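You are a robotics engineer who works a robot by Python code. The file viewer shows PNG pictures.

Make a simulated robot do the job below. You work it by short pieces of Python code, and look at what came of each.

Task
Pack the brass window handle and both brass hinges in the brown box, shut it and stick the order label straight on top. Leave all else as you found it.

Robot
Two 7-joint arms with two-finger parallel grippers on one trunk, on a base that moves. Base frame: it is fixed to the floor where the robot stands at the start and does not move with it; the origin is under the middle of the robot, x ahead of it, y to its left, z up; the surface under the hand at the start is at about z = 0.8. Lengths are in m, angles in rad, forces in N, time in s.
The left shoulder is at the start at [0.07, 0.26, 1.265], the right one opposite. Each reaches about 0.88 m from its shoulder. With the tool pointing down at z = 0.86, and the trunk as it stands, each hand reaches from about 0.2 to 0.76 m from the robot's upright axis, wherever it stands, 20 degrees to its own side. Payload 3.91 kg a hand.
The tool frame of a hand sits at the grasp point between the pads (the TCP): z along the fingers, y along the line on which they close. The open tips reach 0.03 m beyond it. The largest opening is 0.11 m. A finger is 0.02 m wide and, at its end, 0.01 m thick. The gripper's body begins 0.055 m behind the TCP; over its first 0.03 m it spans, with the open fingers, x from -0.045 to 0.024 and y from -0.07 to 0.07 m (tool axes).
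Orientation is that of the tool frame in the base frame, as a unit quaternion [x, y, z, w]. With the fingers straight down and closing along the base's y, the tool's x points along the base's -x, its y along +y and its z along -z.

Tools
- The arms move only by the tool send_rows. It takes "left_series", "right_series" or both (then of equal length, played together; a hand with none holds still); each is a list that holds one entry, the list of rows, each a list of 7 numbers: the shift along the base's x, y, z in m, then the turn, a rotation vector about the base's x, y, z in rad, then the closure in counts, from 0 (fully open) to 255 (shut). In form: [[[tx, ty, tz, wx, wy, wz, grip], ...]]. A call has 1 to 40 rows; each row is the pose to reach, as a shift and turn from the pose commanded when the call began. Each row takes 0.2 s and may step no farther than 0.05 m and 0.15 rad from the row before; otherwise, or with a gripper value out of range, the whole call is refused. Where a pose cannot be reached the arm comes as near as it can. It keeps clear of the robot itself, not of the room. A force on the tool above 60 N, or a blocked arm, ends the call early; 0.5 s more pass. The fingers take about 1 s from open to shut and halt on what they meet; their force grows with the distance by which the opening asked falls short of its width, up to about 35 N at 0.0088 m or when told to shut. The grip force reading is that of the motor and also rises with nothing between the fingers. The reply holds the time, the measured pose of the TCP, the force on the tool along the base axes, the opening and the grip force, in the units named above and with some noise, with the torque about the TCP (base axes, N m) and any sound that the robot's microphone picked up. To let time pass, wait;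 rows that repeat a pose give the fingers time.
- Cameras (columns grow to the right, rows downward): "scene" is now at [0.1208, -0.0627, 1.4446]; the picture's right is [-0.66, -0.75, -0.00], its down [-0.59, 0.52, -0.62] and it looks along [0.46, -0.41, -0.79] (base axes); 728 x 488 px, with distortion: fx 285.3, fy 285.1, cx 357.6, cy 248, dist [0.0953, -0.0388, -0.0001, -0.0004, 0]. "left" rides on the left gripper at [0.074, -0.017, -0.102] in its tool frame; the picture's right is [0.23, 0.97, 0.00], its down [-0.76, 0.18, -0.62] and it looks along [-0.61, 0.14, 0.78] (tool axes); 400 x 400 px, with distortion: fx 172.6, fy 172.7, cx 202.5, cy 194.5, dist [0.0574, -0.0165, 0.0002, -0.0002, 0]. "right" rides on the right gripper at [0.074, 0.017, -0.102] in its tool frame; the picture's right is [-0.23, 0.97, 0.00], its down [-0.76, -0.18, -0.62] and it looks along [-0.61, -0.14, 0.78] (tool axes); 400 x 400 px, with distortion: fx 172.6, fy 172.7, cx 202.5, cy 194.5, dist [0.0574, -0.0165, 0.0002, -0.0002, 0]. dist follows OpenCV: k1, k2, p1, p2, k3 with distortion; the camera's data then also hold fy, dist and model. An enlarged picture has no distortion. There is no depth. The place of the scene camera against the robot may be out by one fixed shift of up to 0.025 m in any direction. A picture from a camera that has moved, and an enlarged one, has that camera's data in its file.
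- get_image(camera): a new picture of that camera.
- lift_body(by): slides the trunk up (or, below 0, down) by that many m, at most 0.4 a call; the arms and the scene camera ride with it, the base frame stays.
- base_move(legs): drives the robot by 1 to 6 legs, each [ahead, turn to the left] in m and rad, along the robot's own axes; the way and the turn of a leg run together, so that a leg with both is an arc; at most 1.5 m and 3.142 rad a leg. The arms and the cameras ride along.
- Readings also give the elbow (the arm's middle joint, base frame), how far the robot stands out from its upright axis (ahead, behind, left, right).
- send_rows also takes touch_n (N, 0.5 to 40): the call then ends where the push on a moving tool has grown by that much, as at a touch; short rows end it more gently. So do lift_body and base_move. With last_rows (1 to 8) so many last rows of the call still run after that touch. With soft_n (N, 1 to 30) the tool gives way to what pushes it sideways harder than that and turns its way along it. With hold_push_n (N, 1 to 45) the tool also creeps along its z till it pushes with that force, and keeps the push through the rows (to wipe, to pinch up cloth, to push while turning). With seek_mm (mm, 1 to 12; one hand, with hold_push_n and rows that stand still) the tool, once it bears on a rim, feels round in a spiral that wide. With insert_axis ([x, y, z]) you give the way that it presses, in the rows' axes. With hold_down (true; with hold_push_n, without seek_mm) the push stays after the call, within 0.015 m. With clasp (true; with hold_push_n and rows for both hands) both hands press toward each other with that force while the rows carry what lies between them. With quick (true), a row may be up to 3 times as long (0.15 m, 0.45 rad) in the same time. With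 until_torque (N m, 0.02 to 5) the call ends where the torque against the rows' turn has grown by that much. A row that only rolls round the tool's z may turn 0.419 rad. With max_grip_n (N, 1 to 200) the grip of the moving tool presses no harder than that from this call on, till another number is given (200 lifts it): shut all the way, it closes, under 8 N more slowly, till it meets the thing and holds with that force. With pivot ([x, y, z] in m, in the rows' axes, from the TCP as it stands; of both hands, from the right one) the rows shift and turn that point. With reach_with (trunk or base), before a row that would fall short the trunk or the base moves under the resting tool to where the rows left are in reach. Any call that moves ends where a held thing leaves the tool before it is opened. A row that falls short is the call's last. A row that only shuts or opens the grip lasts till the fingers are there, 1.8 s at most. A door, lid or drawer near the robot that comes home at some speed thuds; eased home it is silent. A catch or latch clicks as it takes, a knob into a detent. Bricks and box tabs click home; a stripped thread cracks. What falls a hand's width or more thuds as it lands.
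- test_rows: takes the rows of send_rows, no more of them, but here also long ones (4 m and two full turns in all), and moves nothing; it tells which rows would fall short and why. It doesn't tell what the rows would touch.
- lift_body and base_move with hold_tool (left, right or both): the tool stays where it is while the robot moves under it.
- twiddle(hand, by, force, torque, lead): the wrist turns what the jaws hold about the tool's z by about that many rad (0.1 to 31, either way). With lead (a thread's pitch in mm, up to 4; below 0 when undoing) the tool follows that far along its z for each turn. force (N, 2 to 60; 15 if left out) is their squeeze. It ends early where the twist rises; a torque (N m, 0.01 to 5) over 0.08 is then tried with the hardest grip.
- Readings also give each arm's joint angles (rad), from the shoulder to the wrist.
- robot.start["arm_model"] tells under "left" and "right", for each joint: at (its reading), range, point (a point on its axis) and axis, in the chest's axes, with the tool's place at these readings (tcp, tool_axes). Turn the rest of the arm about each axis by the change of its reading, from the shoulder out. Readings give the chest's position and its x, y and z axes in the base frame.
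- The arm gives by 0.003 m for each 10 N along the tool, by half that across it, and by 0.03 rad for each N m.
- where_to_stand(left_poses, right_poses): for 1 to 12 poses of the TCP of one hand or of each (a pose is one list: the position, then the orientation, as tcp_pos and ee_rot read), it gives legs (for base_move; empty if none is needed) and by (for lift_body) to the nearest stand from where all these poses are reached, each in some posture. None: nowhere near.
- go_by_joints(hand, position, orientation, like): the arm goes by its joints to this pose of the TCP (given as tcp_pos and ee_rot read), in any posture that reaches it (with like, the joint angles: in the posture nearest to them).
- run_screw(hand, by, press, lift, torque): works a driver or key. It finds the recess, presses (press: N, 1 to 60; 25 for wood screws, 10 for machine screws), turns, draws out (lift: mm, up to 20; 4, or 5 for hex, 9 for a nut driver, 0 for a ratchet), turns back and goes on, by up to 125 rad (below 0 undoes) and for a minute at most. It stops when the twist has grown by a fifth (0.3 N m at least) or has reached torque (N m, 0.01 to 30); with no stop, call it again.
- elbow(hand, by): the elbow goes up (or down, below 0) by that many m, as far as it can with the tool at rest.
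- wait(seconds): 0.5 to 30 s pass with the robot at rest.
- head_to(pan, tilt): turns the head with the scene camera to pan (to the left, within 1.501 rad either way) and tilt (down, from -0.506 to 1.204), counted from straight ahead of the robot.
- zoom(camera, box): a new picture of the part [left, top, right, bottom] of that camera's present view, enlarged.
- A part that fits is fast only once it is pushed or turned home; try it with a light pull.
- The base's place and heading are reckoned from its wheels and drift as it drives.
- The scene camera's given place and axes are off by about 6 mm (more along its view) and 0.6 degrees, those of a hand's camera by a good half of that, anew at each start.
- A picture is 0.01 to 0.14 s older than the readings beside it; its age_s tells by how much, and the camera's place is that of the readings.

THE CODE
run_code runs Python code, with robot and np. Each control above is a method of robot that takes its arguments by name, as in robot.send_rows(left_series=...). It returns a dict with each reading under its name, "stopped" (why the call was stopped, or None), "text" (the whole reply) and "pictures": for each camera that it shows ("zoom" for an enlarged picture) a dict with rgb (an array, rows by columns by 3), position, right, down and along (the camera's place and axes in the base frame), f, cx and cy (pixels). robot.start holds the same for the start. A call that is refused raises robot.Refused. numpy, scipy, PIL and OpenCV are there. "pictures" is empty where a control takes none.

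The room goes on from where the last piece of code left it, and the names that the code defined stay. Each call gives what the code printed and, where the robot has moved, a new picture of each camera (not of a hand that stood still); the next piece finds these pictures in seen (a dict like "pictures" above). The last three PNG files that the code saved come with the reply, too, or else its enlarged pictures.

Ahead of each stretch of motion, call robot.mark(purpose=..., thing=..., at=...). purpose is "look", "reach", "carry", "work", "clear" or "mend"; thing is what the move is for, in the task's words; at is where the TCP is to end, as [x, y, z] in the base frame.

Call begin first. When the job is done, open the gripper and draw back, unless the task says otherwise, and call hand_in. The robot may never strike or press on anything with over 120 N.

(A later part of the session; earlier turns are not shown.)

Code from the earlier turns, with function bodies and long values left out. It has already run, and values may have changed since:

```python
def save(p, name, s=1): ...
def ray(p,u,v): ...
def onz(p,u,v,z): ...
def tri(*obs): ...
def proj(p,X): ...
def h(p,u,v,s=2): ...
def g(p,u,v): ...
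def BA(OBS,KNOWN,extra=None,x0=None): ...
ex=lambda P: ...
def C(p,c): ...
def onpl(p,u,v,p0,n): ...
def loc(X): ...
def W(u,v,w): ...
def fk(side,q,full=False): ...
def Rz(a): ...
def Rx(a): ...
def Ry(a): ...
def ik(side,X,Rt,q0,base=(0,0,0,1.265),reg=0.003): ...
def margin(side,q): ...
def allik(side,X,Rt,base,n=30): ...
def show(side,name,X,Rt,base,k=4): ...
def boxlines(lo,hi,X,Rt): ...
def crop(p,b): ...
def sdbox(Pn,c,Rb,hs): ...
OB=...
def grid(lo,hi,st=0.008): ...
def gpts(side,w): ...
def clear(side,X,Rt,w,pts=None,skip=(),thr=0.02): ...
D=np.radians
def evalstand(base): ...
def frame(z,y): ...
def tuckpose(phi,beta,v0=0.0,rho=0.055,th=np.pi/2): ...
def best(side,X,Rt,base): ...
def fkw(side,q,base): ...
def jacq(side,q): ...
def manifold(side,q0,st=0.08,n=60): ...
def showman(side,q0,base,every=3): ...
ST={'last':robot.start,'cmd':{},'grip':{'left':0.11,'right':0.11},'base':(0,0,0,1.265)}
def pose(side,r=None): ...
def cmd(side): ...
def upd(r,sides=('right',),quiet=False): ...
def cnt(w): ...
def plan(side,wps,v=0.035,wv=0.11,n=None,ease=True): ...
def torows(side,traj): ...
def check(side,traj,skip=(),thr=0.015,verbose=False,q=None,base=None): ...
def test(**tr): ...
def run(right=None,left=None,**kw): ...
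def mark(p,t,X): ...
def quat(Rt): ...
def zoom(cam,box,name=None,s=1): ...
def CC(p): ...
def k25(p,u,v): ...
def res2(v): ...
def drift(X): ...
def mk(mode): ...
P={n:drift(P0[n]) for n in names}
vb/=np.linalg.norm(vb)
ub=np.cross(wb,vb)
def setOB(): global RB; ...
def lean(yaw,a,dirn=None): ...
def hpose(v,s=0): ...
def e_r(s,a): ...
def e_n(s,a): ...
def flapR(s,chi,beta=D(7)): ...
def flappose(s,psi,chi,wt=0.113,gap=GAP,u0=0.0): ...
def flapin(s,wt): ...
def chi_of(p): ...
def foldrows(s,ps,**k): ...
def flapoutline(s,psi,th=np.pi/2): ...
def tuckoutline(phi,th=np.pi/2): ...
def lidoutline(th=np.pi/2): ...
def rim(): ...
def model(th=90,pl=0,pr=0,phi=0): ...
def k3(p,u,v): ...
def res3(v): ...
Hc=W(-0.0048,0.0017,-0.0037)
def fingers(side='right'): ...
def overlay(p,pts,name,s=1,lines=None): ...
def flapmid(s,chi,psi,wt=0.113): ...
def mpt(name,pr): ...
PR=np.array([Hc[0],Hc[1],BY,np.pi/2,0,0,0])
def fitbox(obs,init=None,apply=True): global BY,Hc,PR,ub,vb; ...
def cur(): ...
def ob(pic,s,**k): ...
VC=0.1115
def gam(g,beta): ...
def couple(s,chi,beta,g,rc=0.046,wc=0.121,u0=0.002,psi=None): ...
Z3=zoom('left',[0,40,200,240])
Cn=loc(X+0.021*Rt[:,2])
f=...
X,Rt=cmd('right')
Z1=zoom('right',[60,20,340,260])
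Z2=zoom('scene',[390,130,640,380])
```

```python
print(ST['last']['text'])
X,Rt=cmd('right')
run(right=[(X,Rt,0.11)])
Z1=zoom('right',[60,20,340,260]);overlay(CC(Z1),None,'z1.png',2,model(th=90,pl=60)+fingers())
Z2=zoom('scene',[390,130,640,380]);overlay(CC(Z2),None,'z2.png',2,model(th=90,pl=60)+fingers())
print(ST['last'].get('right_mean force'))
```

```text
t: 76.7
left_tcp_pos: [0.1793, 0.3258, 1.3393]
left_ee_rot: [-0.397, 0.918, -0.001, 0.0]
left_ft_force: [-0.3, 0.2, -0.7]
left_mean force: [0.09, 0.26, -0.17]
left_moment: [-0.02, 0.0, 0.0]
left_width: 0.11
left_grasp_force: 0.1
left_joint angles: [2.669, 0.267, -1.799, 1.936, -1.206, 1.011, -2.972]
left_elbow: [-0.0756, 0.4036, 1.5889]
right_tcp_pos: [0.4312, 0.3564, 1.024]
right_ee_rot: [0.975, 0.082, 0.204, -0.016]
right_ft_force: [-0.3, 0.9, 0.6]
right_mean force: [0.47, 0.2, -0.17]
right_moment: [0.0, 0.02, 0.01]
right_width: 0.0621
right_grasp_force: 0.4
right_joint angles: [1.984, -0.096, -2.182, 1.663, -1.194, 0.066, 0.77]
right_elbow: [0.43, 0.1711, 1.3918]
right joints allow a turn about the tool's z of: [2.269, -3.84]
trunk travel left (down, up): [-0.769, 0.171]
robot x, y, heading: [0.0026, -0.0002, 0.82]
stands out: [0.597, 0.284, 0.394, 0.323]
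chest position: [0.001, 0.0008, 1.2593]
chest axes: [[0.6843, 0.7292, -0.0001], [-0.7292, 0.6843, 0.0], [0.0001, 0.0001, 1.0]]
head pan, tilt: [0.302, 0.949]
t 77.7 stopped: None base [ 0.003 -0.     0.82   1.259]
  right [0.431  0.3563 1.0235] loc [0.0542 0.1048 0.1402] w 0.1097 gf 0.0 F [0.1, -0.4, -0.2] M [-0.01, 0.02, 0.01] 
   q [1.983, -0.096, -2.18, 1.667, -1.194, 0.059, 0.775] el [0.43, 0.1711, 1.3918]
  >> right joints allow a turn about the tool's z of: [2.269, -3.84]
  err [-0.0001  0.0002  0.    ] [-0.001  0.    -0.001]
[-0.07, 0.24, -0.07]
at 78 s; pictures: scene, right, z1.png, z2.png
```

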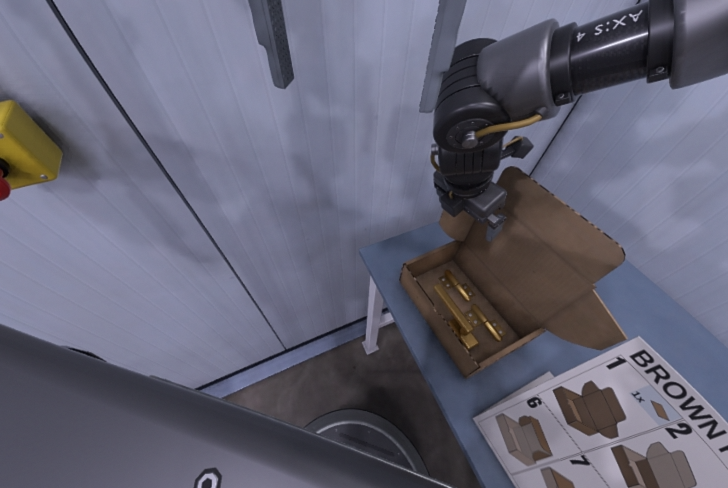

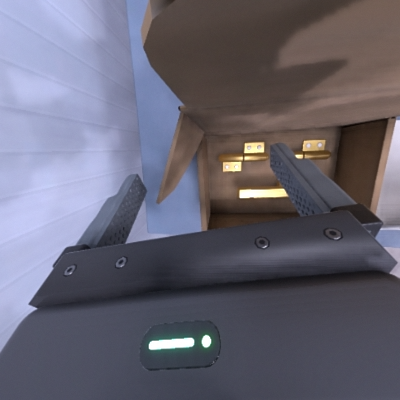

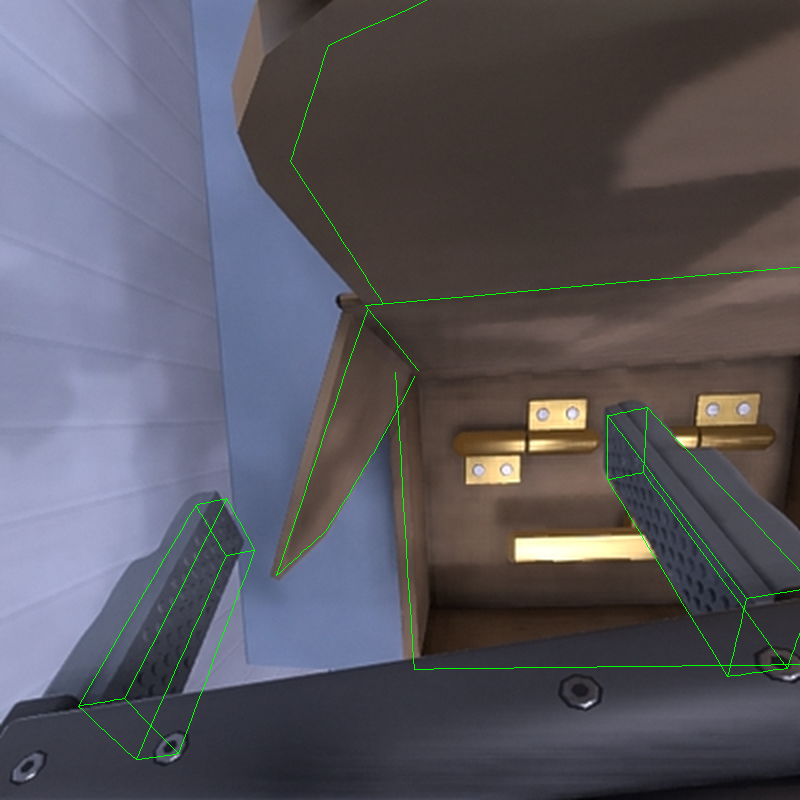

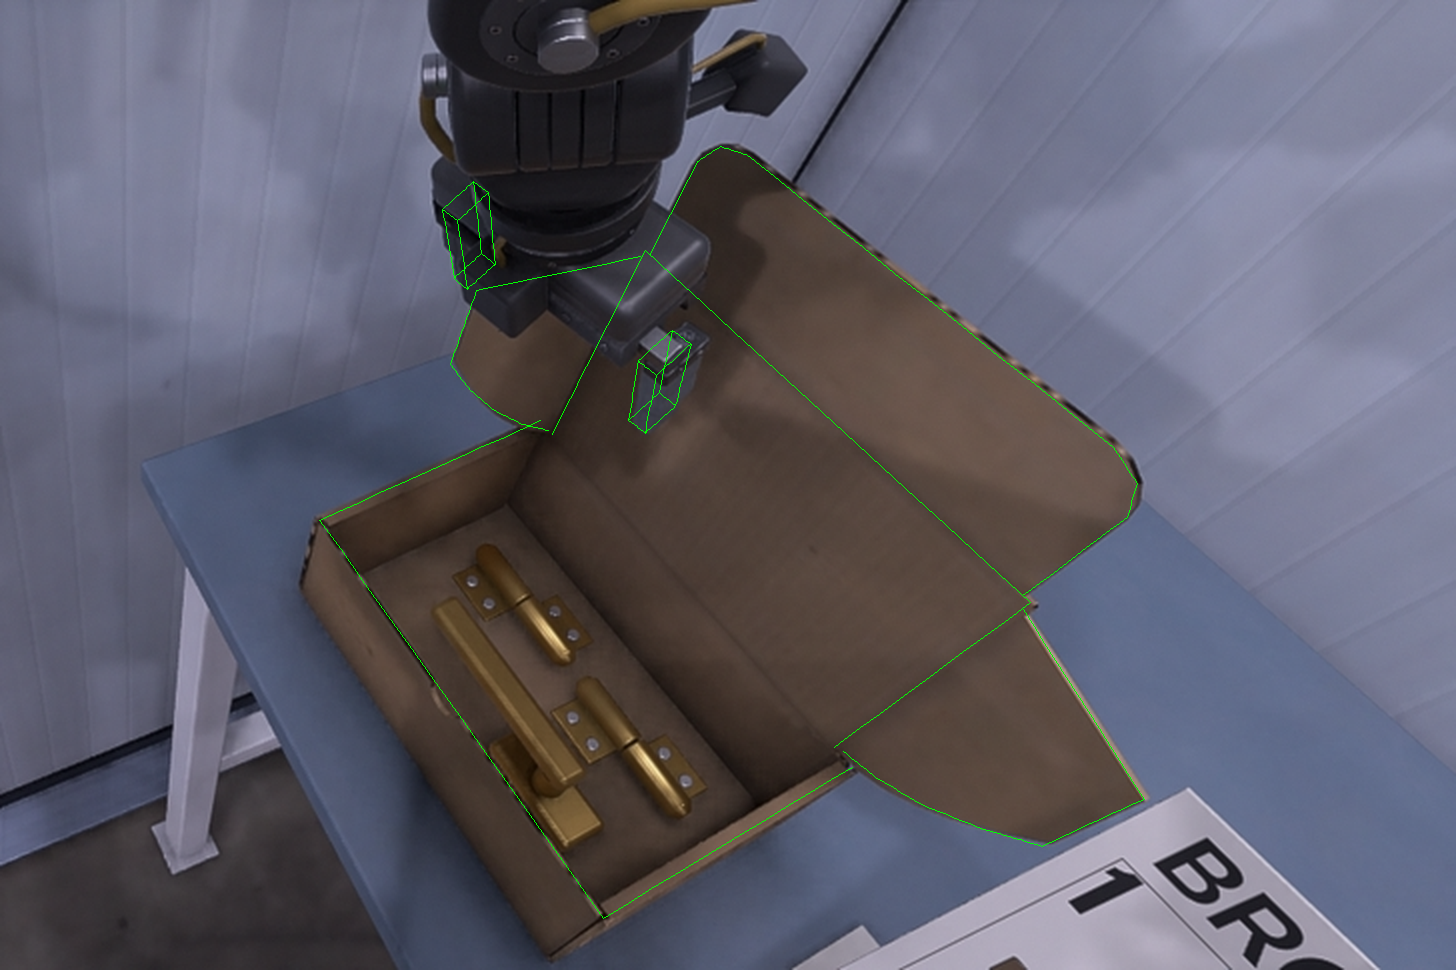

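```python
PR[4]=D(61.5);PR[5]=0
def tk(db,tau,beta,v0=0.0,rho=0.045): return tuckpose(D(db+tau),D(beta),v0,rho,np.pi/2+D(db))
for base in[(0,0,0.82,1.26),(0,0,0.82,1.38)]:
    print(base)
    for beta in(0,30):
        for db,tau in[(0,0),(30,30),(55,45),(58,58),(50,70),(20,40),(0,45)]:
            X,Rt=tk(db,tau,beta);b=best('right',X,Rt,base)
            print('  beta',beta,db,tau,None if b is None else (b[1].round(2),round(b[0],2),b[2][3].round(2),clear('right',X,Rt,0.003,b[2],skip=('lid','tuck','dustL','dustR'))))
    for n,X,Rt in[('g0',W(0.03,0.15,0.13),lean(D(90),D(15),vb)),('g1',W(0.03,0.115,0.13),lean(D(90),D(15),vb)),('g2',W(0.08,0.115,0.105),lean(D(90),D(15),vb)),('l1',W(0.09,0.1,0.08),lean(D(90),D(15),vb)),('l2',W(0.10,0.09,0.033),lean(D(90),D(10),vb))]:
        o=[]
        for q3 in(-2.4,-2.15,-1.9):
            q,e,pts=ik('left',X,Rt,[1.7,-0.1,q3,1.3,-1.1,0.3,-2.3],base,reg=0.002)
            o.append((q.round(2),round(e,3),pts[3].round(2)))
        print('  L',n,*o,sep='\n      ')
```

```text
(0, 0, 0.82, 1.26)
  beta 0 0 0 (array([ 2.08,  0.41, -1.97,  1.82, -1.27,  0.4 ,  2.18]), 0.19, array([0.55, 0.02, 1.42]), {})
  beta 0 30 30 (array([ 2.08,  0.21, -2.15,  1.95, -1.38, -0.03,  2.43]), 0.09, array([0.51, 0.08, 1.43]), {})
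  beta 0 55 45 (array([ 1.94,  0.07, -2.32,  1.9 , -1.44, -0.29,  2.6 ]), 0.03, array([0.49, 0.14, 1.38]), {})
  beta 0 58 58 None
  beta 0 50 70 None
  beta 0 20 40 (array([ 2.11,  0.02, -2.19,  2.05, -1.45, -0.06,  2.7 ]), 0.02, array([0.45, 0.13, 1.44]), {})
  beta 0 0 45 (array([ 2.17, -0.19, -2.19,  2.13, -1.45,  0.03,  2.93]), 0.02, array([0.38, 0.17, 1.45]), {})
  beta 30 0 0 (array([ 1.99,  0.78, -1.86,  2.21, -0.99, -0.08,  2.24]), 0.3, array([ 0.6 , -0.1 ,  1.37]), {})
  beta 30 30 30 (array([ 2.04,  0.56, -2.11,  2.3 , -1.14, -0.61,  2.34]), 0.21, array([ 0.58, -0.02,  1.4 ]), {})
  beta 30 55 45 (array([ 0.33,  0.23, -0.21,  2.24, -0.26, -1.66, -0.47]), 0.27, array([ 0.4 , -0.07,  0.92]), {'fore/sheet': -0.062, 'elbow/sheet': -0.055, 'upper/sheet': -0.054})
  beta 30 58 58 (array([ 0.64,  0.65, -0.81,  2.22, -0.77, -1.62,  0.59]), 0.29, array([ 0.53, -0.12,  1.02]), {'fore/sheet': -0.016, 'elbow/sheet': 0.011, 'upper/sheet': -0.041})
  beta 30 50 70 (array([ 1.32,  0.67, -1.9 ,  2.23, -0.32, -1.82,  0.86]), 0.18, array([ 0.6 , -0.05,  1.17]), {'fore/sheet': -0.008})
  beta 30 20 40 (array([ 2.17,  0.15, -2.37,  2.43, -1.21, -0.74,  2.83]), 0.09, array([0.49, 0.09, 1.45]), {})
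  beta 30 0 45 None
  L
      g0
      (array([ 1.81, -0.31, -2.41,  0.81, -0.77,  1.  , -2.53]), 0.0, array([0.19, 0.39, 1.32]))
      (array([ 1.81, -0.31, -2.39,  0.79, -0.81,  0.99, -2.57]), 0.0, array([0.2 , 0.39, 1.32]))
      (array([ 1.8 , -0.32, -2.38,  0.78, -0.84,  0.99, -2.59]), 0.0, array([0.2 , 0.39, 1.32]))
  L
      g1
      (array([ 1.82, -0.32, -2.3 ,  0.88, -0.84,  0.9 , -2.52]), 0.0, array([0.2 , 0.39, 1.33]))
      (array([ 1.81, -0.32, -2.28,  0.86, -0.89,  0.89, -2.56]), 0.0, array([0.2 , 0.39, 1.32]))
      (array([ 1.8 , -0.32, -2.25,  0.84, -0.94,  0.88, -2.6 ]), 0.0, array([0.2 , 0.38, 1.32]))
  L
      g2
      (array([ 1.8 , -0.14, -2.14,  1.19, -0.91,  0.64, -2.5 ]), 0.0, array([0.16, 0.44, 1.33]))
      (array([ 1.77, -0.13, -2.07,  1.17, -0.99,  0.6 , -2.55]), 0.0, array([0.16, 0.44, 1.32]))
      (array([ 1.74, -0.12, -2.  ,  1.14, -1.08,  0.56, -2.61]), 0.0, array([0.16, 0.45, 1.31]))
  L
      l1
      (array([ 1.76, -0.13, -2.12,  1.26, -0.89,  0.55, -2.46]), 0.0, array([0.16, 0.45, 1.31]))
      (array([ 1.72, -0.12, -2.05,  1.24, -0.98,  0.52, -2.51]), 0.0, array([0.16, 0.45, 1.3 ]))
      (array([ 1.69, -0.11, -1.98,  1.21, -1.07,  0.48, -2.57]), 0.0, array([0.16, 0.45, 1.29]))
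  L
      l2
      (array([ 1.7 , -0.16, -2.16,  1.3 , -0.88,  0.41, -2.42]), 0.0, array([0.17, 0.44, 1.29]))
      (array([ 1.66, -0.15, -2.09,  1.28, -0.97,  0.37, -2.47]), 0.0, array([0.17, 0.44, 1.28]))
      (array([ 1.62, -0.13, -2.02,  1.26, -1.05,  0.33, -2.52]), 0.0, array([0.17, 0.45, 1.27]))
(0, 0, 0.82, 1.38)
  beta 0 0 0 (array([ 1.86,  0.4 , -2.06,  1.81, -1.14,  0.17,  2.2 ]), 0.32, array([0.56, 0.05, 1.47]), {})
  beta 0 30 30 (array([ 1.83,  0.16, -2.25,  1.86, -1.3 , -0.25,  2.48]), 0.16, array([0.52, 0.12, 1.46]), {})
  beta 0 55 45 (array([ 1.67,  0.02, -2.42,  1.7 , -1.37, -0.47,  2.61]), 0.09, array([0.49, 0.16, 1.39]), {})
  beta 0 58 58 (array([ 0.83,  0.46, -1.39,  1.75, -0.1 , -1.95,  0.43]), 0.06, array([ 0.52, -0.03,  1.15]), {'fore/sheet': 0.012})
  beta 0 50 70 (array([ 0.18, -0.38, -0.34,  1.59,  1.29, -0.18, -1.98]), 0.02, array([0.19, 0.04, 1.04]), {})
  beta 0 20 40 (array([ 1.82, -0.04, -2.3 ,  1.93, -1.44, -0.29,  2.78]), 0.03, array([0.46, 0.17, 1.45]), {})
  beta 0 0 45 None
  beta 30 0 0 (array([ 1.46,  0.81, -1.56,  2.14, -1.08, -0.37,  2.03]), 0.37, array([ 0.61, -0.09,  1.35]), {})
  beta 30 30 30 (array([ 1.64,  0.61, -2.04,  2.17, -1.07, -0.91,  2.12]), 0.34, array([ 0.6 , -0.02,  1.39]), {})
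  beta 30 55 45 (array([ 1.44,  0.61, -2.08,  2.02, -0.84, -1.24,  1.75]), 0.49, array([ 0.6 , -0.02,  1.32]), {})
  beta 30 58 58 (array([ 1.28,  0.53, -2.02,  1.94, -1.02, -1.53,  1.8 ]), 0.45, array([ 0.58, -0.  ,  1.27]), {})
  beta 30 50 70 (array([ 0.04,  0.14, -0.62,  1.92,  0.97, -0.59, -1.55]), 0.5, array([ 0.29, -0.12,  1.  ]), {'elbow/sheet': 0.013})
  beta 30 20 40 (array([ 0.3 ,  0.4 , -0.54,  2.27, -0.29, -1.65, -0.03]), 0.24, array([ 0.43, -0.12,  1.05]), {'fore/sheet': -0.054, 'elbow/sheet': -0.079, 'upper/sheet': -0.057})
  beta 30 0 45 (array([ 0.51,  0.48, -0.93,  2.34, -0.43, -1.84,  0.41]), 0.17, array([ 0.48, -0.1 ,  1.09]), {'fore/sheet': -0.025, 'elbow/sheet': -0.05, 'upper/sheet': -0.028})
  L
      g0
      (array([ 1.54, -0.38, -2.55,  0.58, -0.68,  0.96, -2.56]), 0.0, array([0.21, 0.37, 1.34]))
      (array([ 1.54, -0.38, -2.55,  0.58, -0.68,  0.96, -2.56]), 0.0, array([0.21, 0.37, 1.34]))
      (array([ 1.54, -0.38, -2.55,  0.58, -0.68,  0.96, -2.56]), 0.0, array([0.21, 0.37, 1.34]))
  L
      g1
      (array([ 1.58, -0.38, -2.46,  0.71, -0.69,  0.85, -2.51]), 0.0, array([0.21, 0.37, 1.36]))
      (array([ 1.57, -0.38, -2.44,  0.69, -0.73,  0.85, -2.54]), 0.0, array([0.21, 0.37, 1.35]))
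      (array([ 1.57, -0.38, -2.44,  0.69, -0.74,  0.85, -2.55]), 0.0, array([0.21, 0.37, 1.35]))
  L
      g2
      (array([ 1.57, -0.21, -2.27,  1.02, -0.79,  0.57, -2.55]), 0.0, array([0.18, 0.43, 1.36]))
      (array([ 1.55, -0.2 , -2.21,  1.  , -0.86,  0.54, -2.61]), 0.0, array([0.18, 0.43, 1.35]))
      (array([ 1.52, -0.19, -2.15,  0.97, -0.94,  0.5 , -2.67]), 0.0, array([0.18, 0.43, 1.35]))
  L
      l1
      (array([ 1.53, -0.2 , -2.27,  1.06, -0.77,  0.5 , -2.53]), 0.0, array([0.18, 0.43, 1.34]))
      (array([ 1.5 , -0.19, -2.2 ,  1.03, -0.85,  0.47, -2.59]), 0.0, array([0.18, 0.43, 1.34]))
      (array([ 1.48, -0.18, -2.13,  1.01, -0.92,  0.43, -2.65]), 0.0, array([0.17, 0.43, 1.33]))
  L
      l2
      (array([ 1.45, -0.25, -2.33,  1.04, -0.76,  0.38, -2.51]), 0.0, array([0.18, 0.41, 1.32]))
      (array([ 1.43, -0.24, -2.26,  1.02, -0.83,  0.35, -2.57]), 0.0, array([0.18, 0.41, 1.31]))
      (array([ 1.4 , -0.22, -2.18,  0.99, -0.9 ,  0.31, -2.63]), 0.0, array([0.18, 0.41, 1.3 ]))
at 78 s; pictures: none, as the robot has not moved
```

```python
WL=zoom('left',[170,20,400,230],'z1.png',2.5)
WS=zoom('scene',[170,250,400,410],'z2.png',1.5)
WL2=zoom('left',[0,0,130,130],'z3.png',2)
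```

```text
at 78 s; pictures: z1.png, z2.png, z3.png
```

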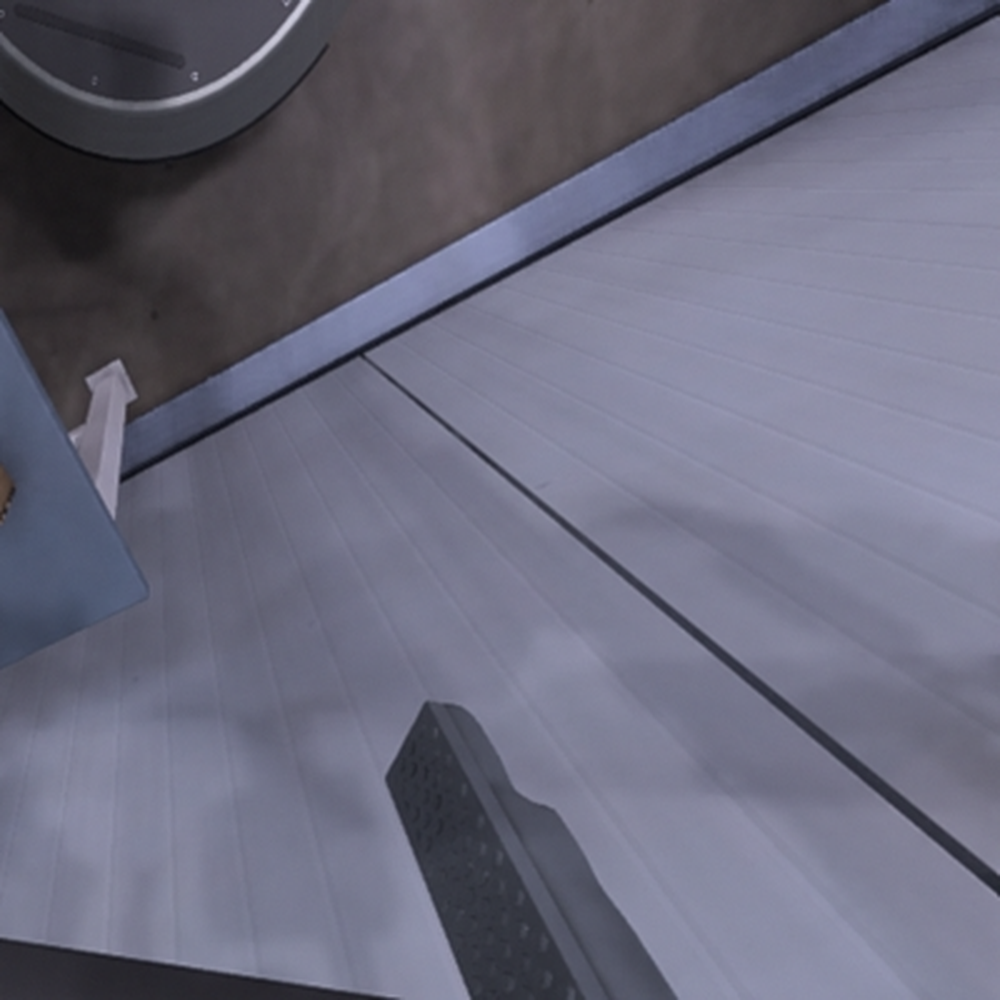

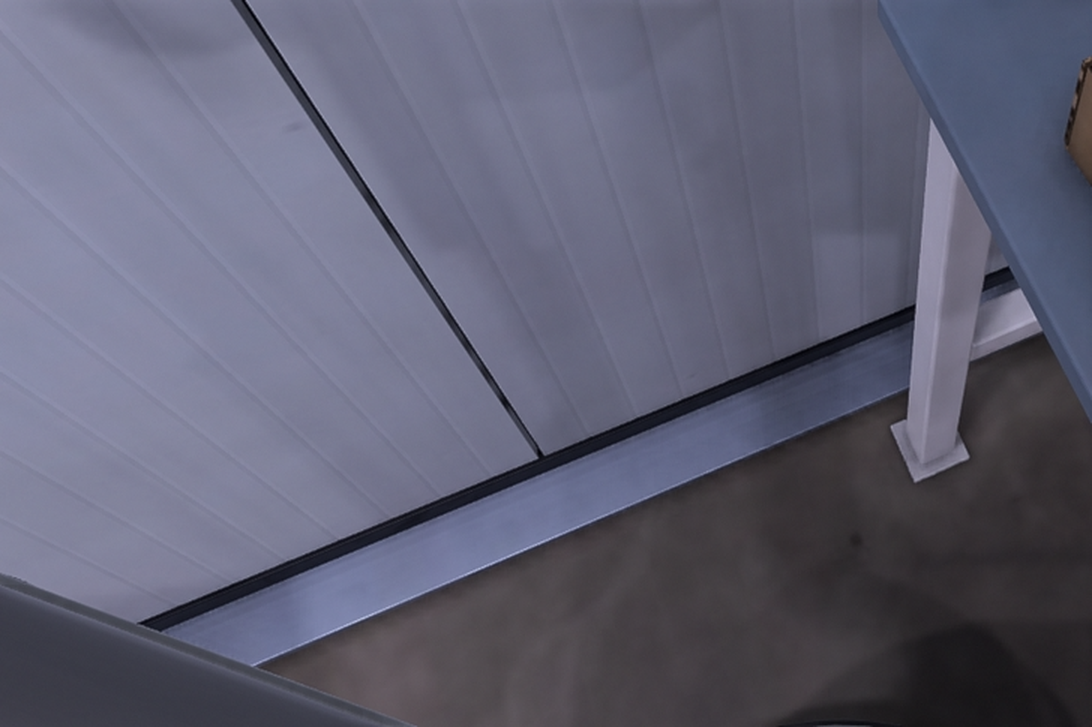

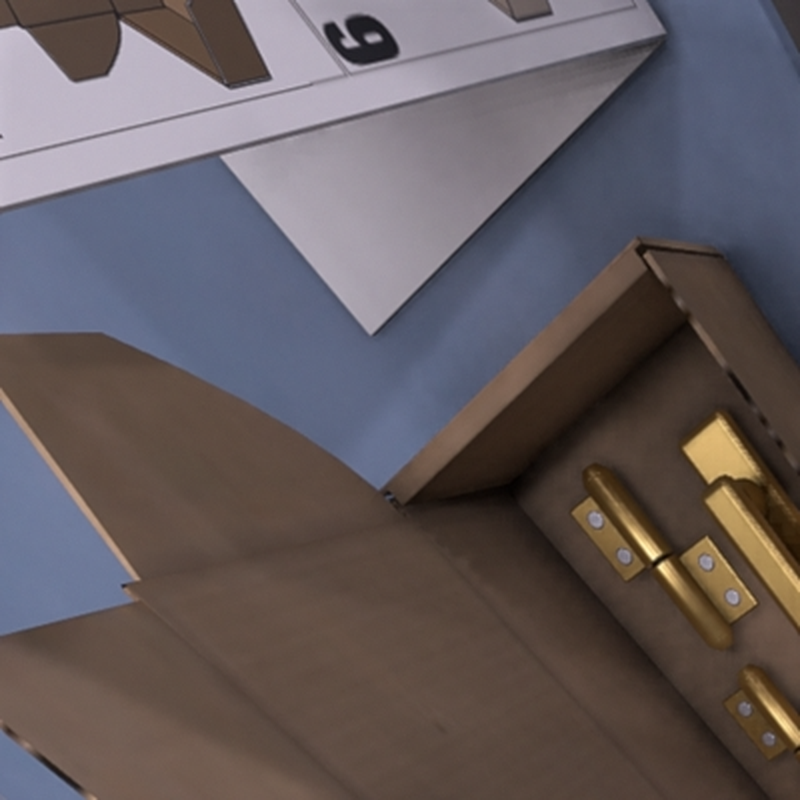

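```python
wl,ws=CC(WL),CC(WS)
print('seam foot',tri(k25(wl,362,354),g(ws,541,456)),'mark',tri(k25(wl,545,484),g(ws,292,128)))
print('floor spot',tri(k25(wl,155,314),g(ws,856,541)))
print('strip',[onz(*k25(wl,*uv),0.0) for uv in[(125,425),(890,0)]],[onz(*k25(wl,*uv),0.05) for uv in[(120,483),(999,12)]])
z2=CC(Z2);w2=CC(WL2)
for z in(1.060,1.063): print('sheet corner',onz(*h(z2,1189,788),z))
print('sheet foot',onz(*h(w2,666,36),0.804),onz(*h(w2,372,335),0.803))
fitbox(ob(Z2,2,s1=(471,581),s2=(489,603),s3=(555,611),s4=(573,635),s5=(572,718),s8=(685,781),FRbot=(553,960),FLtop=(317,519),lidR=(1037,605),Rtip=(1146,798),Rlow=(1046,846),Llow=(452,360))+ob(Z1,2,lidL=(338,299),Ltip=(276,579))+ob(WL2,2,FRtop=(639,238),lidR=(123,587),s8=(596,519),s5=(733,597),s4=(745,709),Rlow=(103,333)))
print(Hc,loc(P['sheetTL']))
```

```text
seam foot (array([-0.0411,  0.6001,  0.0987]), [0.0001, 0.0001]) mark (array([-0.0572,  0.6087,  0.7451]), [0.0004, 0.0004])
floor spot (array([0.2087, 0.4065, 0.0295]), [0.0004, 0.0004])
strip [array([ 0.334 ,  0.5252, -0.    ]), array([-0.7907,  0.5814, -0.    ])] [array([0.382, 0.591, 0.05 ]), array([-0.8781,  0.6512,  0.05  ])]
sheet corner [0.4507 0.067  1.06  ]
sheet corner [0.4476 0.0673 1.063 ]
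sheet foot [0.2952 0.0681 0.804 ] [0.486  0.0681 0.803 ]
shift [ 0.0014 -0.0008] yaw 0.6 th 90.8 pl 59.3 pr -2.0 phi 0.0 res {'s1': 0.8, 's2': 0.6, 's3': 0.6, 's4': 0.7, 's5': 0.6, 's8': 1.7, 'FRbot': 2.5, 'FLtop': 1.1, 'lidR': 0.3, 'Rtip': 2.3, 'Rlow': 3.4, 'Llow': 2.6, 'lidL': 4.4, 'Ltip': 1.8, 'FRtop': 0.7}
[0.485  0.2513 0.8833] [ 0.0435 -0.1833  0.1819]
at 78 s; pictures: none, as the robot has not moved
```

```python
RW=Rz(-0.047);OB['wallL']=(np.array([0.17,0.585,0])+RW@[0,0.5,0],RW,np.array([3,0.5,3]))
OB['sheet']=(np.array([0.3715,-0.141,0.9335]),)+OB['sheet'][1:]
PR[5]=0
def sim_state(side,dz):
    X,Rt=cmd(side);return X+[0,0,dz],Rt
saved=(dict(ST['cmd']),ST['base']);ST['cmd']['right']=sim_state('right',0.11);ST['base']=ST['base'][:3]+(ST['base'][3]+0.11,)
def flapin(s,wt,rc=0.043,chi=12,gap=0.018,beta=5):
    Rt=flapR(s,D(chi),D(beta));return W(-0.001,s*(VC+rc),wt)-0.03*Rt[:,2],Rt,gap
def toRflap():
    return plan('right',[(W(0.06,0.0,0.235),lean(D(205),D(12)),0.05),(W(0.035,-0.12,0.235),lean(D(240),D(4)),0.025),flapin(-1,0.185),flapin(-1,0.152)],v=0.035)
tr=toRflap();q=check('right',tr,thr=0.02,skip=('dustL',))
schedR=[(20,5,0.012),(28,5,0.012),(36,5,0.012),(44,5,0.012),(52,6,0.012),(60,7,0.012),(68,8,0.012),(76,10,0.012),(84,13,0.012),(90,16,0.008),(96,19,0.008),(101,22,0.008),(105,25,0.0042),(111,28,0.0042),(117,30,0.0042),(123,30,0.0042),(129,30,0.0042),(131,30,0.0042)]
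fs=[couple(-1,*a,rc=0.044,wc=0.123,u0=0) for a in schedR];print([round(p) for _,p in fs])
check('right',[flapin(-1,0.114)]+[a for a,_ in fs],q=q,skip=('dustR','dustL'),thr=0.02,verbose=True)
ST['cmd'],ST['base']=saved
```

```text
check right 15 rows; margin 0.14 err 0.000 q [ 1.93  0.74 -2.31  2.32 -0.98 -0.19 -0.69] el [ 0.61 -0.08  1.45] {'fing/tuck': 0.011, 'fing/dustR': 0.013}
[-5, 3, 11, 19, 27, 36, 44, 52, 61, 76, 82, 87, 100, 106, 112, 118, 124, 126]
   [0.487 0.094 1.027] [ 1.82  0.73 -2.33  2.26 -0.93 -0.27 -0.74] 0.0 {'fing/sheet': 0.019, 'body/sheet': 0.014, 'cam/tuck': 0.01}
   [0.49  0.094 1.027] [ 1.83  0.73 -2.33  2.26 -0.94 -0.27 -0.6 ] 0.0 {'body/sheet': 0.015, 'cam/tuck': 0.018}
   [0.483 0.094 1.027] [ 1.82  0.7  -2.33  2.28 -0.95 -0.3  -0.42] 0.0 {'body/sheet': 0.015, 'cam/tuck': 0.019}
   [0.477 0.095 1.027] [ 1.82  0.68 -2.33  2.3  -0.96 -0.31 -0.23] 0.0 {'body/sheet': 0.015, 'cam/tuck': 0.019}
   [0.471 0.097 1.027] [ 1.82  0.65 -2.33  2.31 -0.97 -0.32 -0.05] 0.0 {'fing/sheet': 0.02, 'body/sheet': 0.015, 'cam/tuck': 0.02}
   [0.465 0.099 1.027] [ 1.81  0.61 -2.33  2.33 -0.99 -0.35  0.15] 0.0 {'fing/sheet': 0.015, 'body/sheet': 0.014, 'cam/tuck': 0.02}
   [0.459 0.103 1.027] [ 1.81  0.56 -2.33  2.34 -1.   -0.38  0.35] 0.0 {'fing/sheet': 0.01, 'body/sheet': 0.013}
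   [0.453 0.107 1.027] [ 1.81  0.51 -2.33  2.35 -1.02 -0.39  0.55] 0.0 {'fing/sheet': 0.011, 'body/sheet': 0.013}
   [0.448 0.112 1.027] [ 1.81  0.44 -2.34  2.36 -1.05 -0.41  0.78] 0.0 {'fing/sheet': 0.019, 'body/sheet': 0.015}
   [0.443 0.118 1.027] [ 1.8   0.34 -2.35  2.36 -1.1  -0.42  1.03] 0.0 {'body/sheet': 0.017}
   [0.438 0.129 1.026] [ 1.8   0.24 -2.35  2.34 -1.14 -0.4   1.23] 0.0 {}
   [0.436 0.134 1.026] [ 1.8   0.16 -2.36  2.31 -1.18 -0.36  1.4 ] 0.0 {}
   [0.434 0.139 1.026] [ 1.79  0.1  -2.36  2.28 -1.22 -0.32  1.53] 0.0 {}
   [0.434 0.149 1.025] [ 1.79  0.04 -2.36  2.23 -1.25 -0.26  1.61] 0.0 {}
   [0.434 0.155 1.025] [ 1.78 -0.01 -2.36  2.17 -1.28 -0.18  1.7 ] 0.0 {}
   [0.436 0.16  1.024] [ 1.77 -0.03 -2.35  2.1  -1.3  -0.1   1.76] 0.0 {}
   [0.438 0.166 1.024] [ 1.77 -0.02 -2.34  2.04 -1.3  -0.03  1.78] 0.0 {'fing/lid': 0.019, 'body/tuck': 0.019}
   [0.441 0.17  1.024] [ 1.77 -0.01 -2.33  1.98 -1.3   0.03  1.81] 0.0 {'fing/lid': 0.017, 'body/tuck': 0.01}
   [0.442 0.172 1.024] [ 1.77 -0.01 -2.33  1.96 -1.3   0.05  1.82] 0.0 {'fing/lid': 0.016, 'body/tuck': 0.007}
check right 19 rows; margin 0.16 err 0.000 q [ 1.77 -0.01 -2.33  1.96 -1.3   0.05  1.82] el [0.48 0.17 1.42] {'fing/sheet': 0.01, 'body/sheet': 0.013, 'cam/tuck': 0.01, 'fing/lid': 0.016, 'body/tuck': 0.007}
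at 78 s; pictures: none, as the robot has not moved
```

```python
mark('clear','left side flap of the brown box',pose('right')[0]+[0,0,0.11])
upd(robot.lift_body(by=0.11),('right','left'));ST['cmd']={}
mark('reach','right side flap of the brown box',flapin(-1,0.114)[0])
tr=toRflap();check('right',tr,thr=0.02,skip=('dustL',))
run(right=tr)
Z1=zoom('right',[120,80,300,250]);overlay(CC(Z1),None,'z1.png',2,cur()+fingers())
Z2=zoom('scene',[390,160,640,410]);overlay(CC(Z2),None,'z2.png',2,cur()+fingers())
```

```text
t 79.6 stopped: None base [ 0.003 -0.     0.82   1.369]
  right [0.4327 0.3567 1.1326] loc [0.0512 0.1059 0.2493] w 0.1097 gf 0.1 F [0.1, -0.1, -0.1] M [-0.02, -0.01, 0.0] 
   q [1.986, -0.098, -2.183, 1.667, -1.19, 0.061, 0.775] el [0.4312, 0.1712, 1.5037]
  left [0.18   0.3258 1.4483] loc [0.3042 0.0776 0.565 ] w 0.11 gf 0.0 F [0.5, -0.6, 0.3] M [0.01, 0.02, 0.03] 
   q [2.669, 0.267, -1.799, 1.936, -1.208, 1.011, -2.974] el [-0.0708, 0.4046, 1.6992]
check right 15 rows; margin 0.14 err 0.000 q [ 1.93  0.74 -2.32  2.32 -0.97 -0.19 -0.69] el [ 0.61 -0.08  1.45] {'fing/tuck': 0.011, 'fing/dustR': 0.013}
t 83.2 stopped: None base [ 0.003 -0.     0.82   1.369]
  right [0.487  0.0915 1.066 ] loc [-0.0004 -0.1599  0.1827] w 0.0586 gf 0.0 F [-0.2, -0.3, 0.5] M [-0.02, -0.05, -0.01] 
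   q [1.847, 0.798, -2.157, 2.316, -1.1, -0.171, -0.7] el [0.611, -0.0998, 1.4324]
  >> right joints allow a turn about the tool's z of: [3.665, -2.269]
  err [-0.0001 -0.0028  0.0008] [-0.004  0.003  0.004]
at 85 s; pictures: scene, right, left, z1.png, z2.png
```

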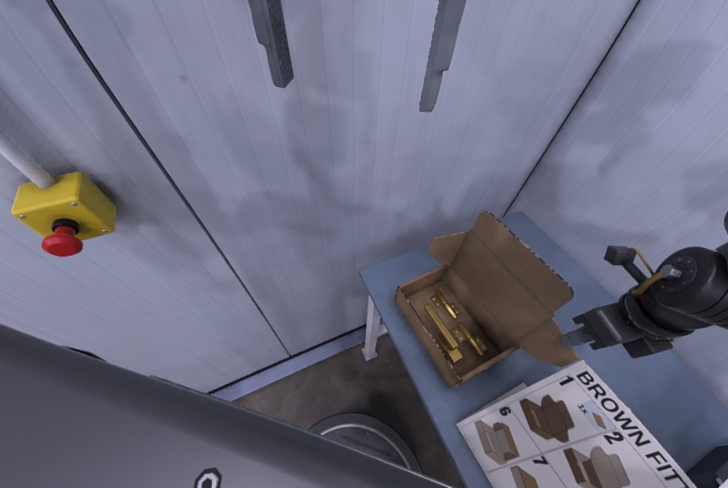

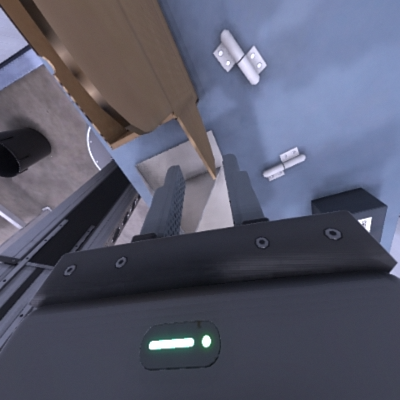

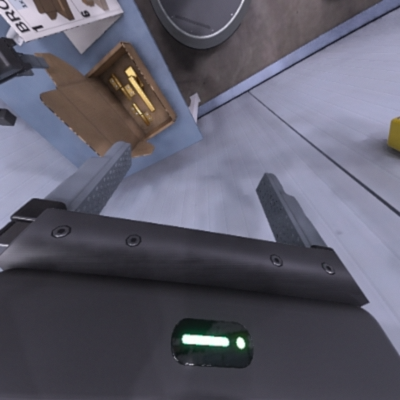

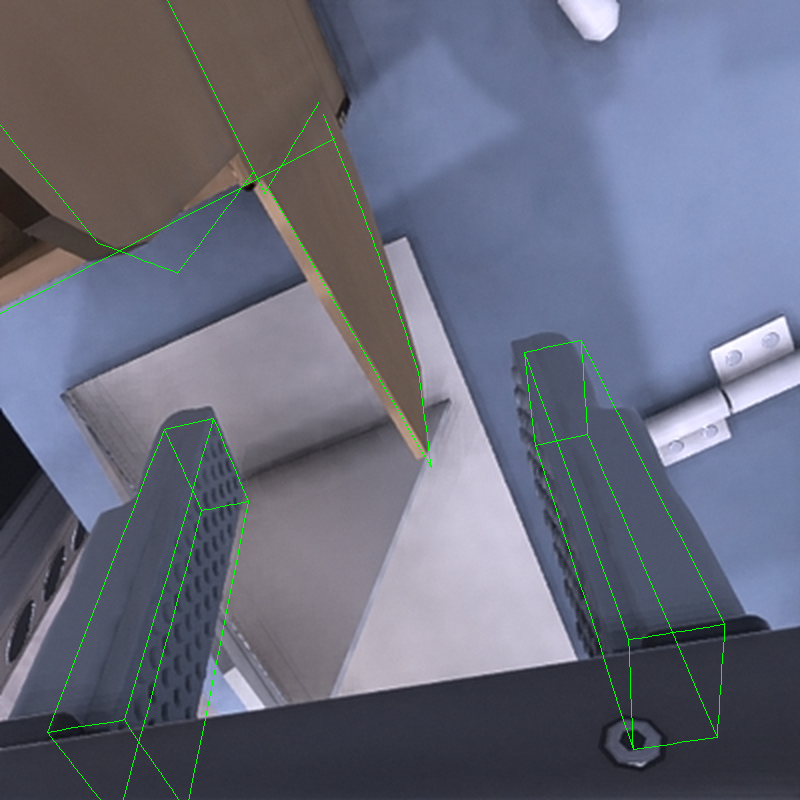

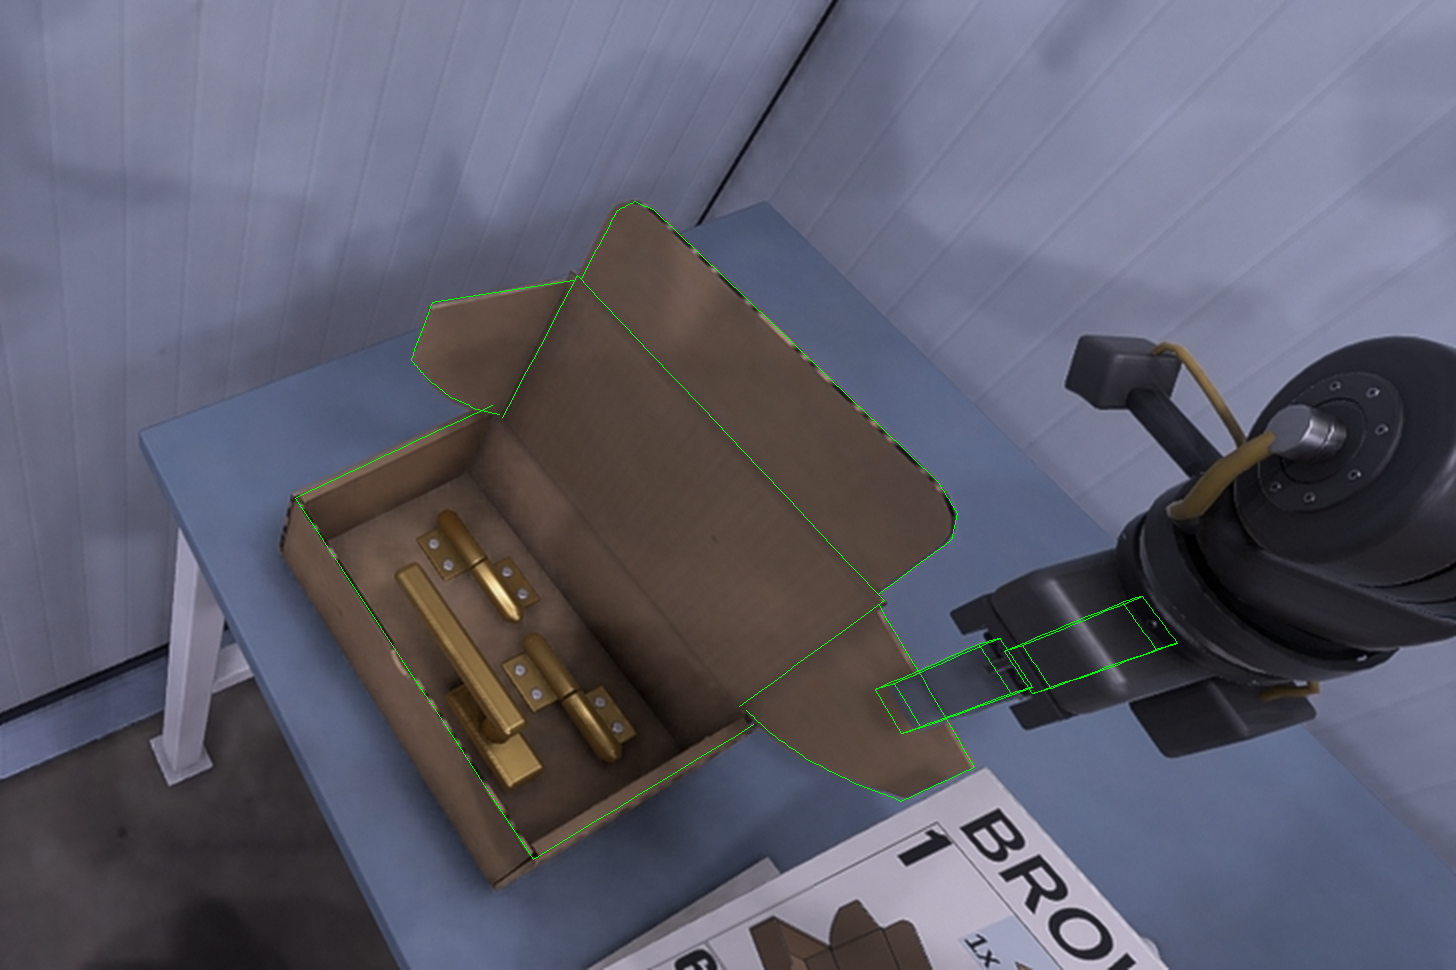

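```python
G2=0.005
def fin(wt,gap,chi=10): return flapin(-1,wt,rc=0.042,chi=chi,gap=gap)
pre=[fin(0.148,0.02),fin(0.140,0.02),fin(0.128,0.018),fin(0.118,0.016),fin(0.114,0.01),fin(0.114,G2)]
chis=[15,22,30,38,46,54,62,70]
f=pre+[couple(-1,c,np.interp(c,[0,50,70,90,115],[5,6,9,17,30]),G2,rc=0.044,wc=0.123,u0=0)[0] for c in chis]
check('right',f,skip=('dustR','dustL'),thr=0.02)
mark('work','right side flap of the brown box',couple(-1,130,30,G2)[0][0])
run(right=f,max_grip_n=200)
Z1=zoom('right',[60,20,340,260]);overlay(CC(Z1),None,'z1.png',2,model(90,60,62,0)+fingers())
Z2=zoom('scene',[390,160,640,410]);overlay(CC(Z2),None,'z2.png',2,model(90,60,62,0)+fingers())
```

```text
check right 14 rows; margin 0.16 err 0.000 q [ 1.73  0.5  -2.2   2.35 -1.16 -0.39  0.66] el [0.59 0.02 1.41] {'body/sheet': 0.013, 'cam/tuck': 0.008, 'fing/sheet': 0.015}
t 89.2 stopped: None base [ 0.003 -0.     0.82   1.372]
  right [0.4429 0.1169 1.0282] loc [ 0.0435 -0.134   0.1449] w 0.0058 gf 3.4 F [0.0, -1.6, -0.4] M [-0.01, 0.08, 0.05] 
   q [1.723, 0.504, -2.192, 2.342, -1.168, -0.393, 0.644] el [0.5878, 0.0108, 1.4046]
  >> right joints allow a turn about the tool's z of: [2.269, -3.665]
  err [-0.0015 -0.0007  0.0012] [-0.002  0.    -0.001]
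at 89 s; pictures: scene, right, z1.png, z2.png
```

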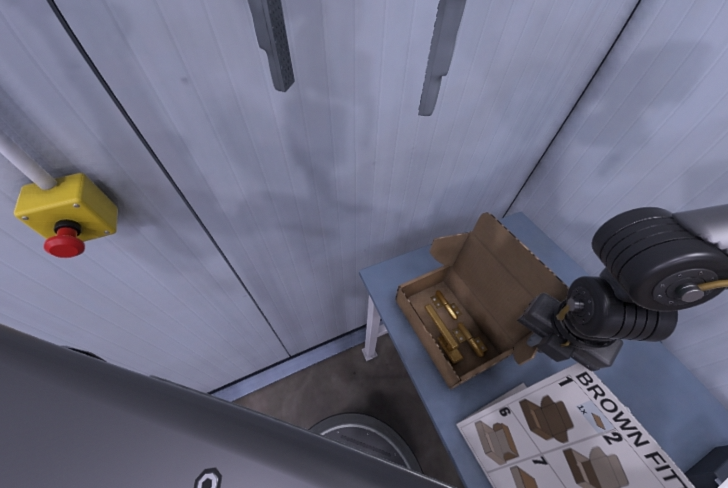

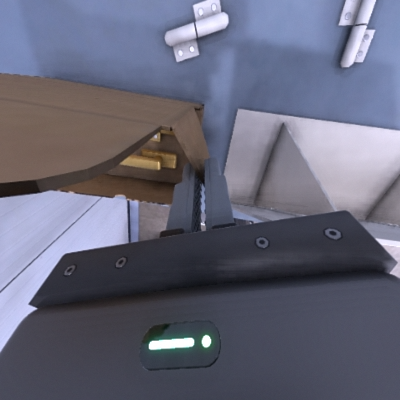

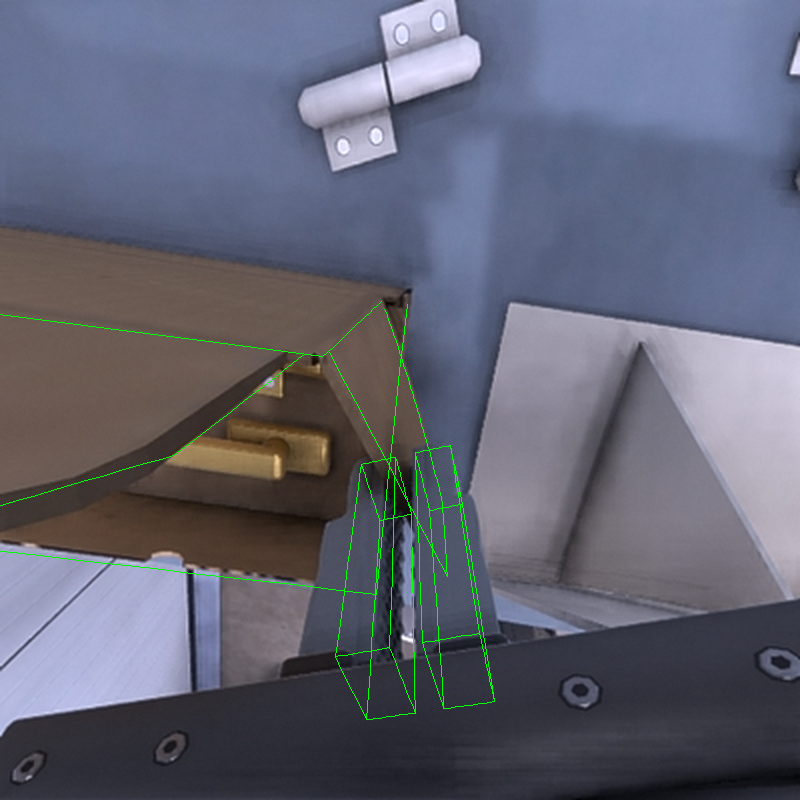

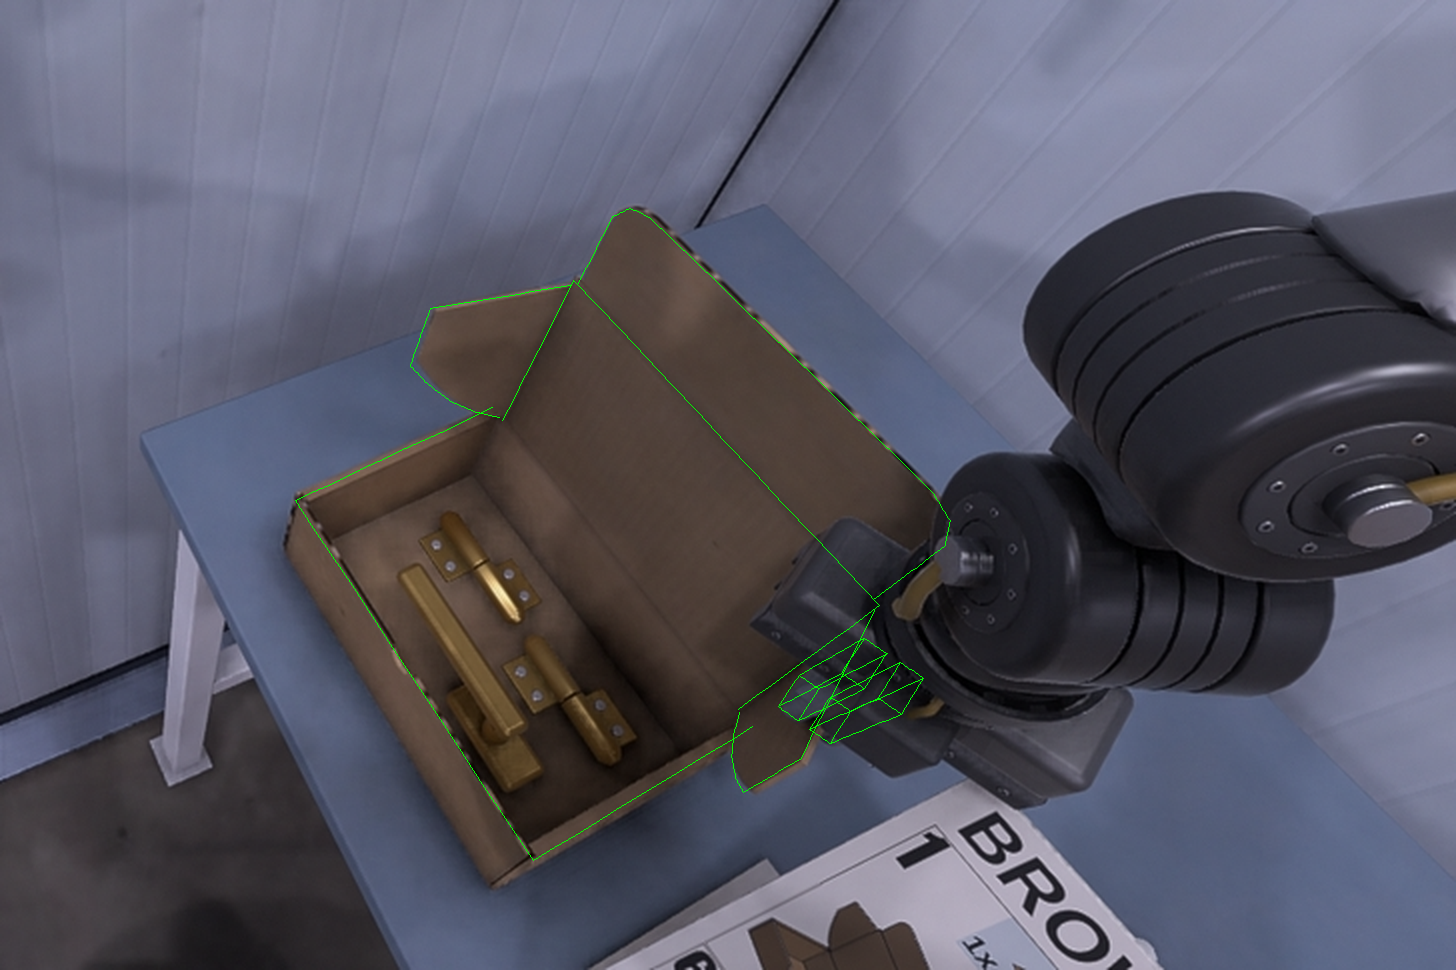

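```python
f=[couple(-1,c,np.interp(c,[0,50,70,90,115,131],[5,6,9,17,30,33]),G2,rc=0.044,wc=0.123,u0=0)[0] for c in(76,83,90,97,104,111,118,124,129,131)]
check('right',f,skip=('dustR','dustL'),thr=0.02)
run(right=f)
Z1=zoom('right',[60,20,340,260]);overlay(CC(Z1),None,'z1.png',2,model(90,60,122,0)+fingers())
Z2=zoom('scene',[390,160,640,410]);overlay(CC(Z2),None,'z2.png',2,model(90,60,122,0)+fingers())
```

```text
check right 10 rows; margin 0.02 err 0.000 q [ 1.69 -0.   -2.25  1.92 -1.45  0.04  1.81] el [0.48 0.17 1.4 ] {'body/sheet': 0.016, 'cam/tuck': 0.015, 'fing/lid': 0.016, 'body/tuck': 0.011}
t 91.5 stopped: None base [ 0.003 -0.     0.82   1.369]
  right [0.4397 0.1709 1.0265] loc [ 0.0461 -0.08    0.1432] w 0.0056 gf 2.9 F [0.4, -0.5, -0.1] M [0.08, 0.03, 0.12] 
   q [1.765, -0.051, -2.354, 1.944, -1.314, 0.073, 1.827] el [0.4638, 0.1737, 1.4199]
  >> right joints allow a turn about the tool's z of: [1.047, -4.887]
  err [-0.0011 -0.0007  0.0026] [0.002 0.004 0.007]
at 92 s; pictures: scene, right, z1.png, z2.png
```

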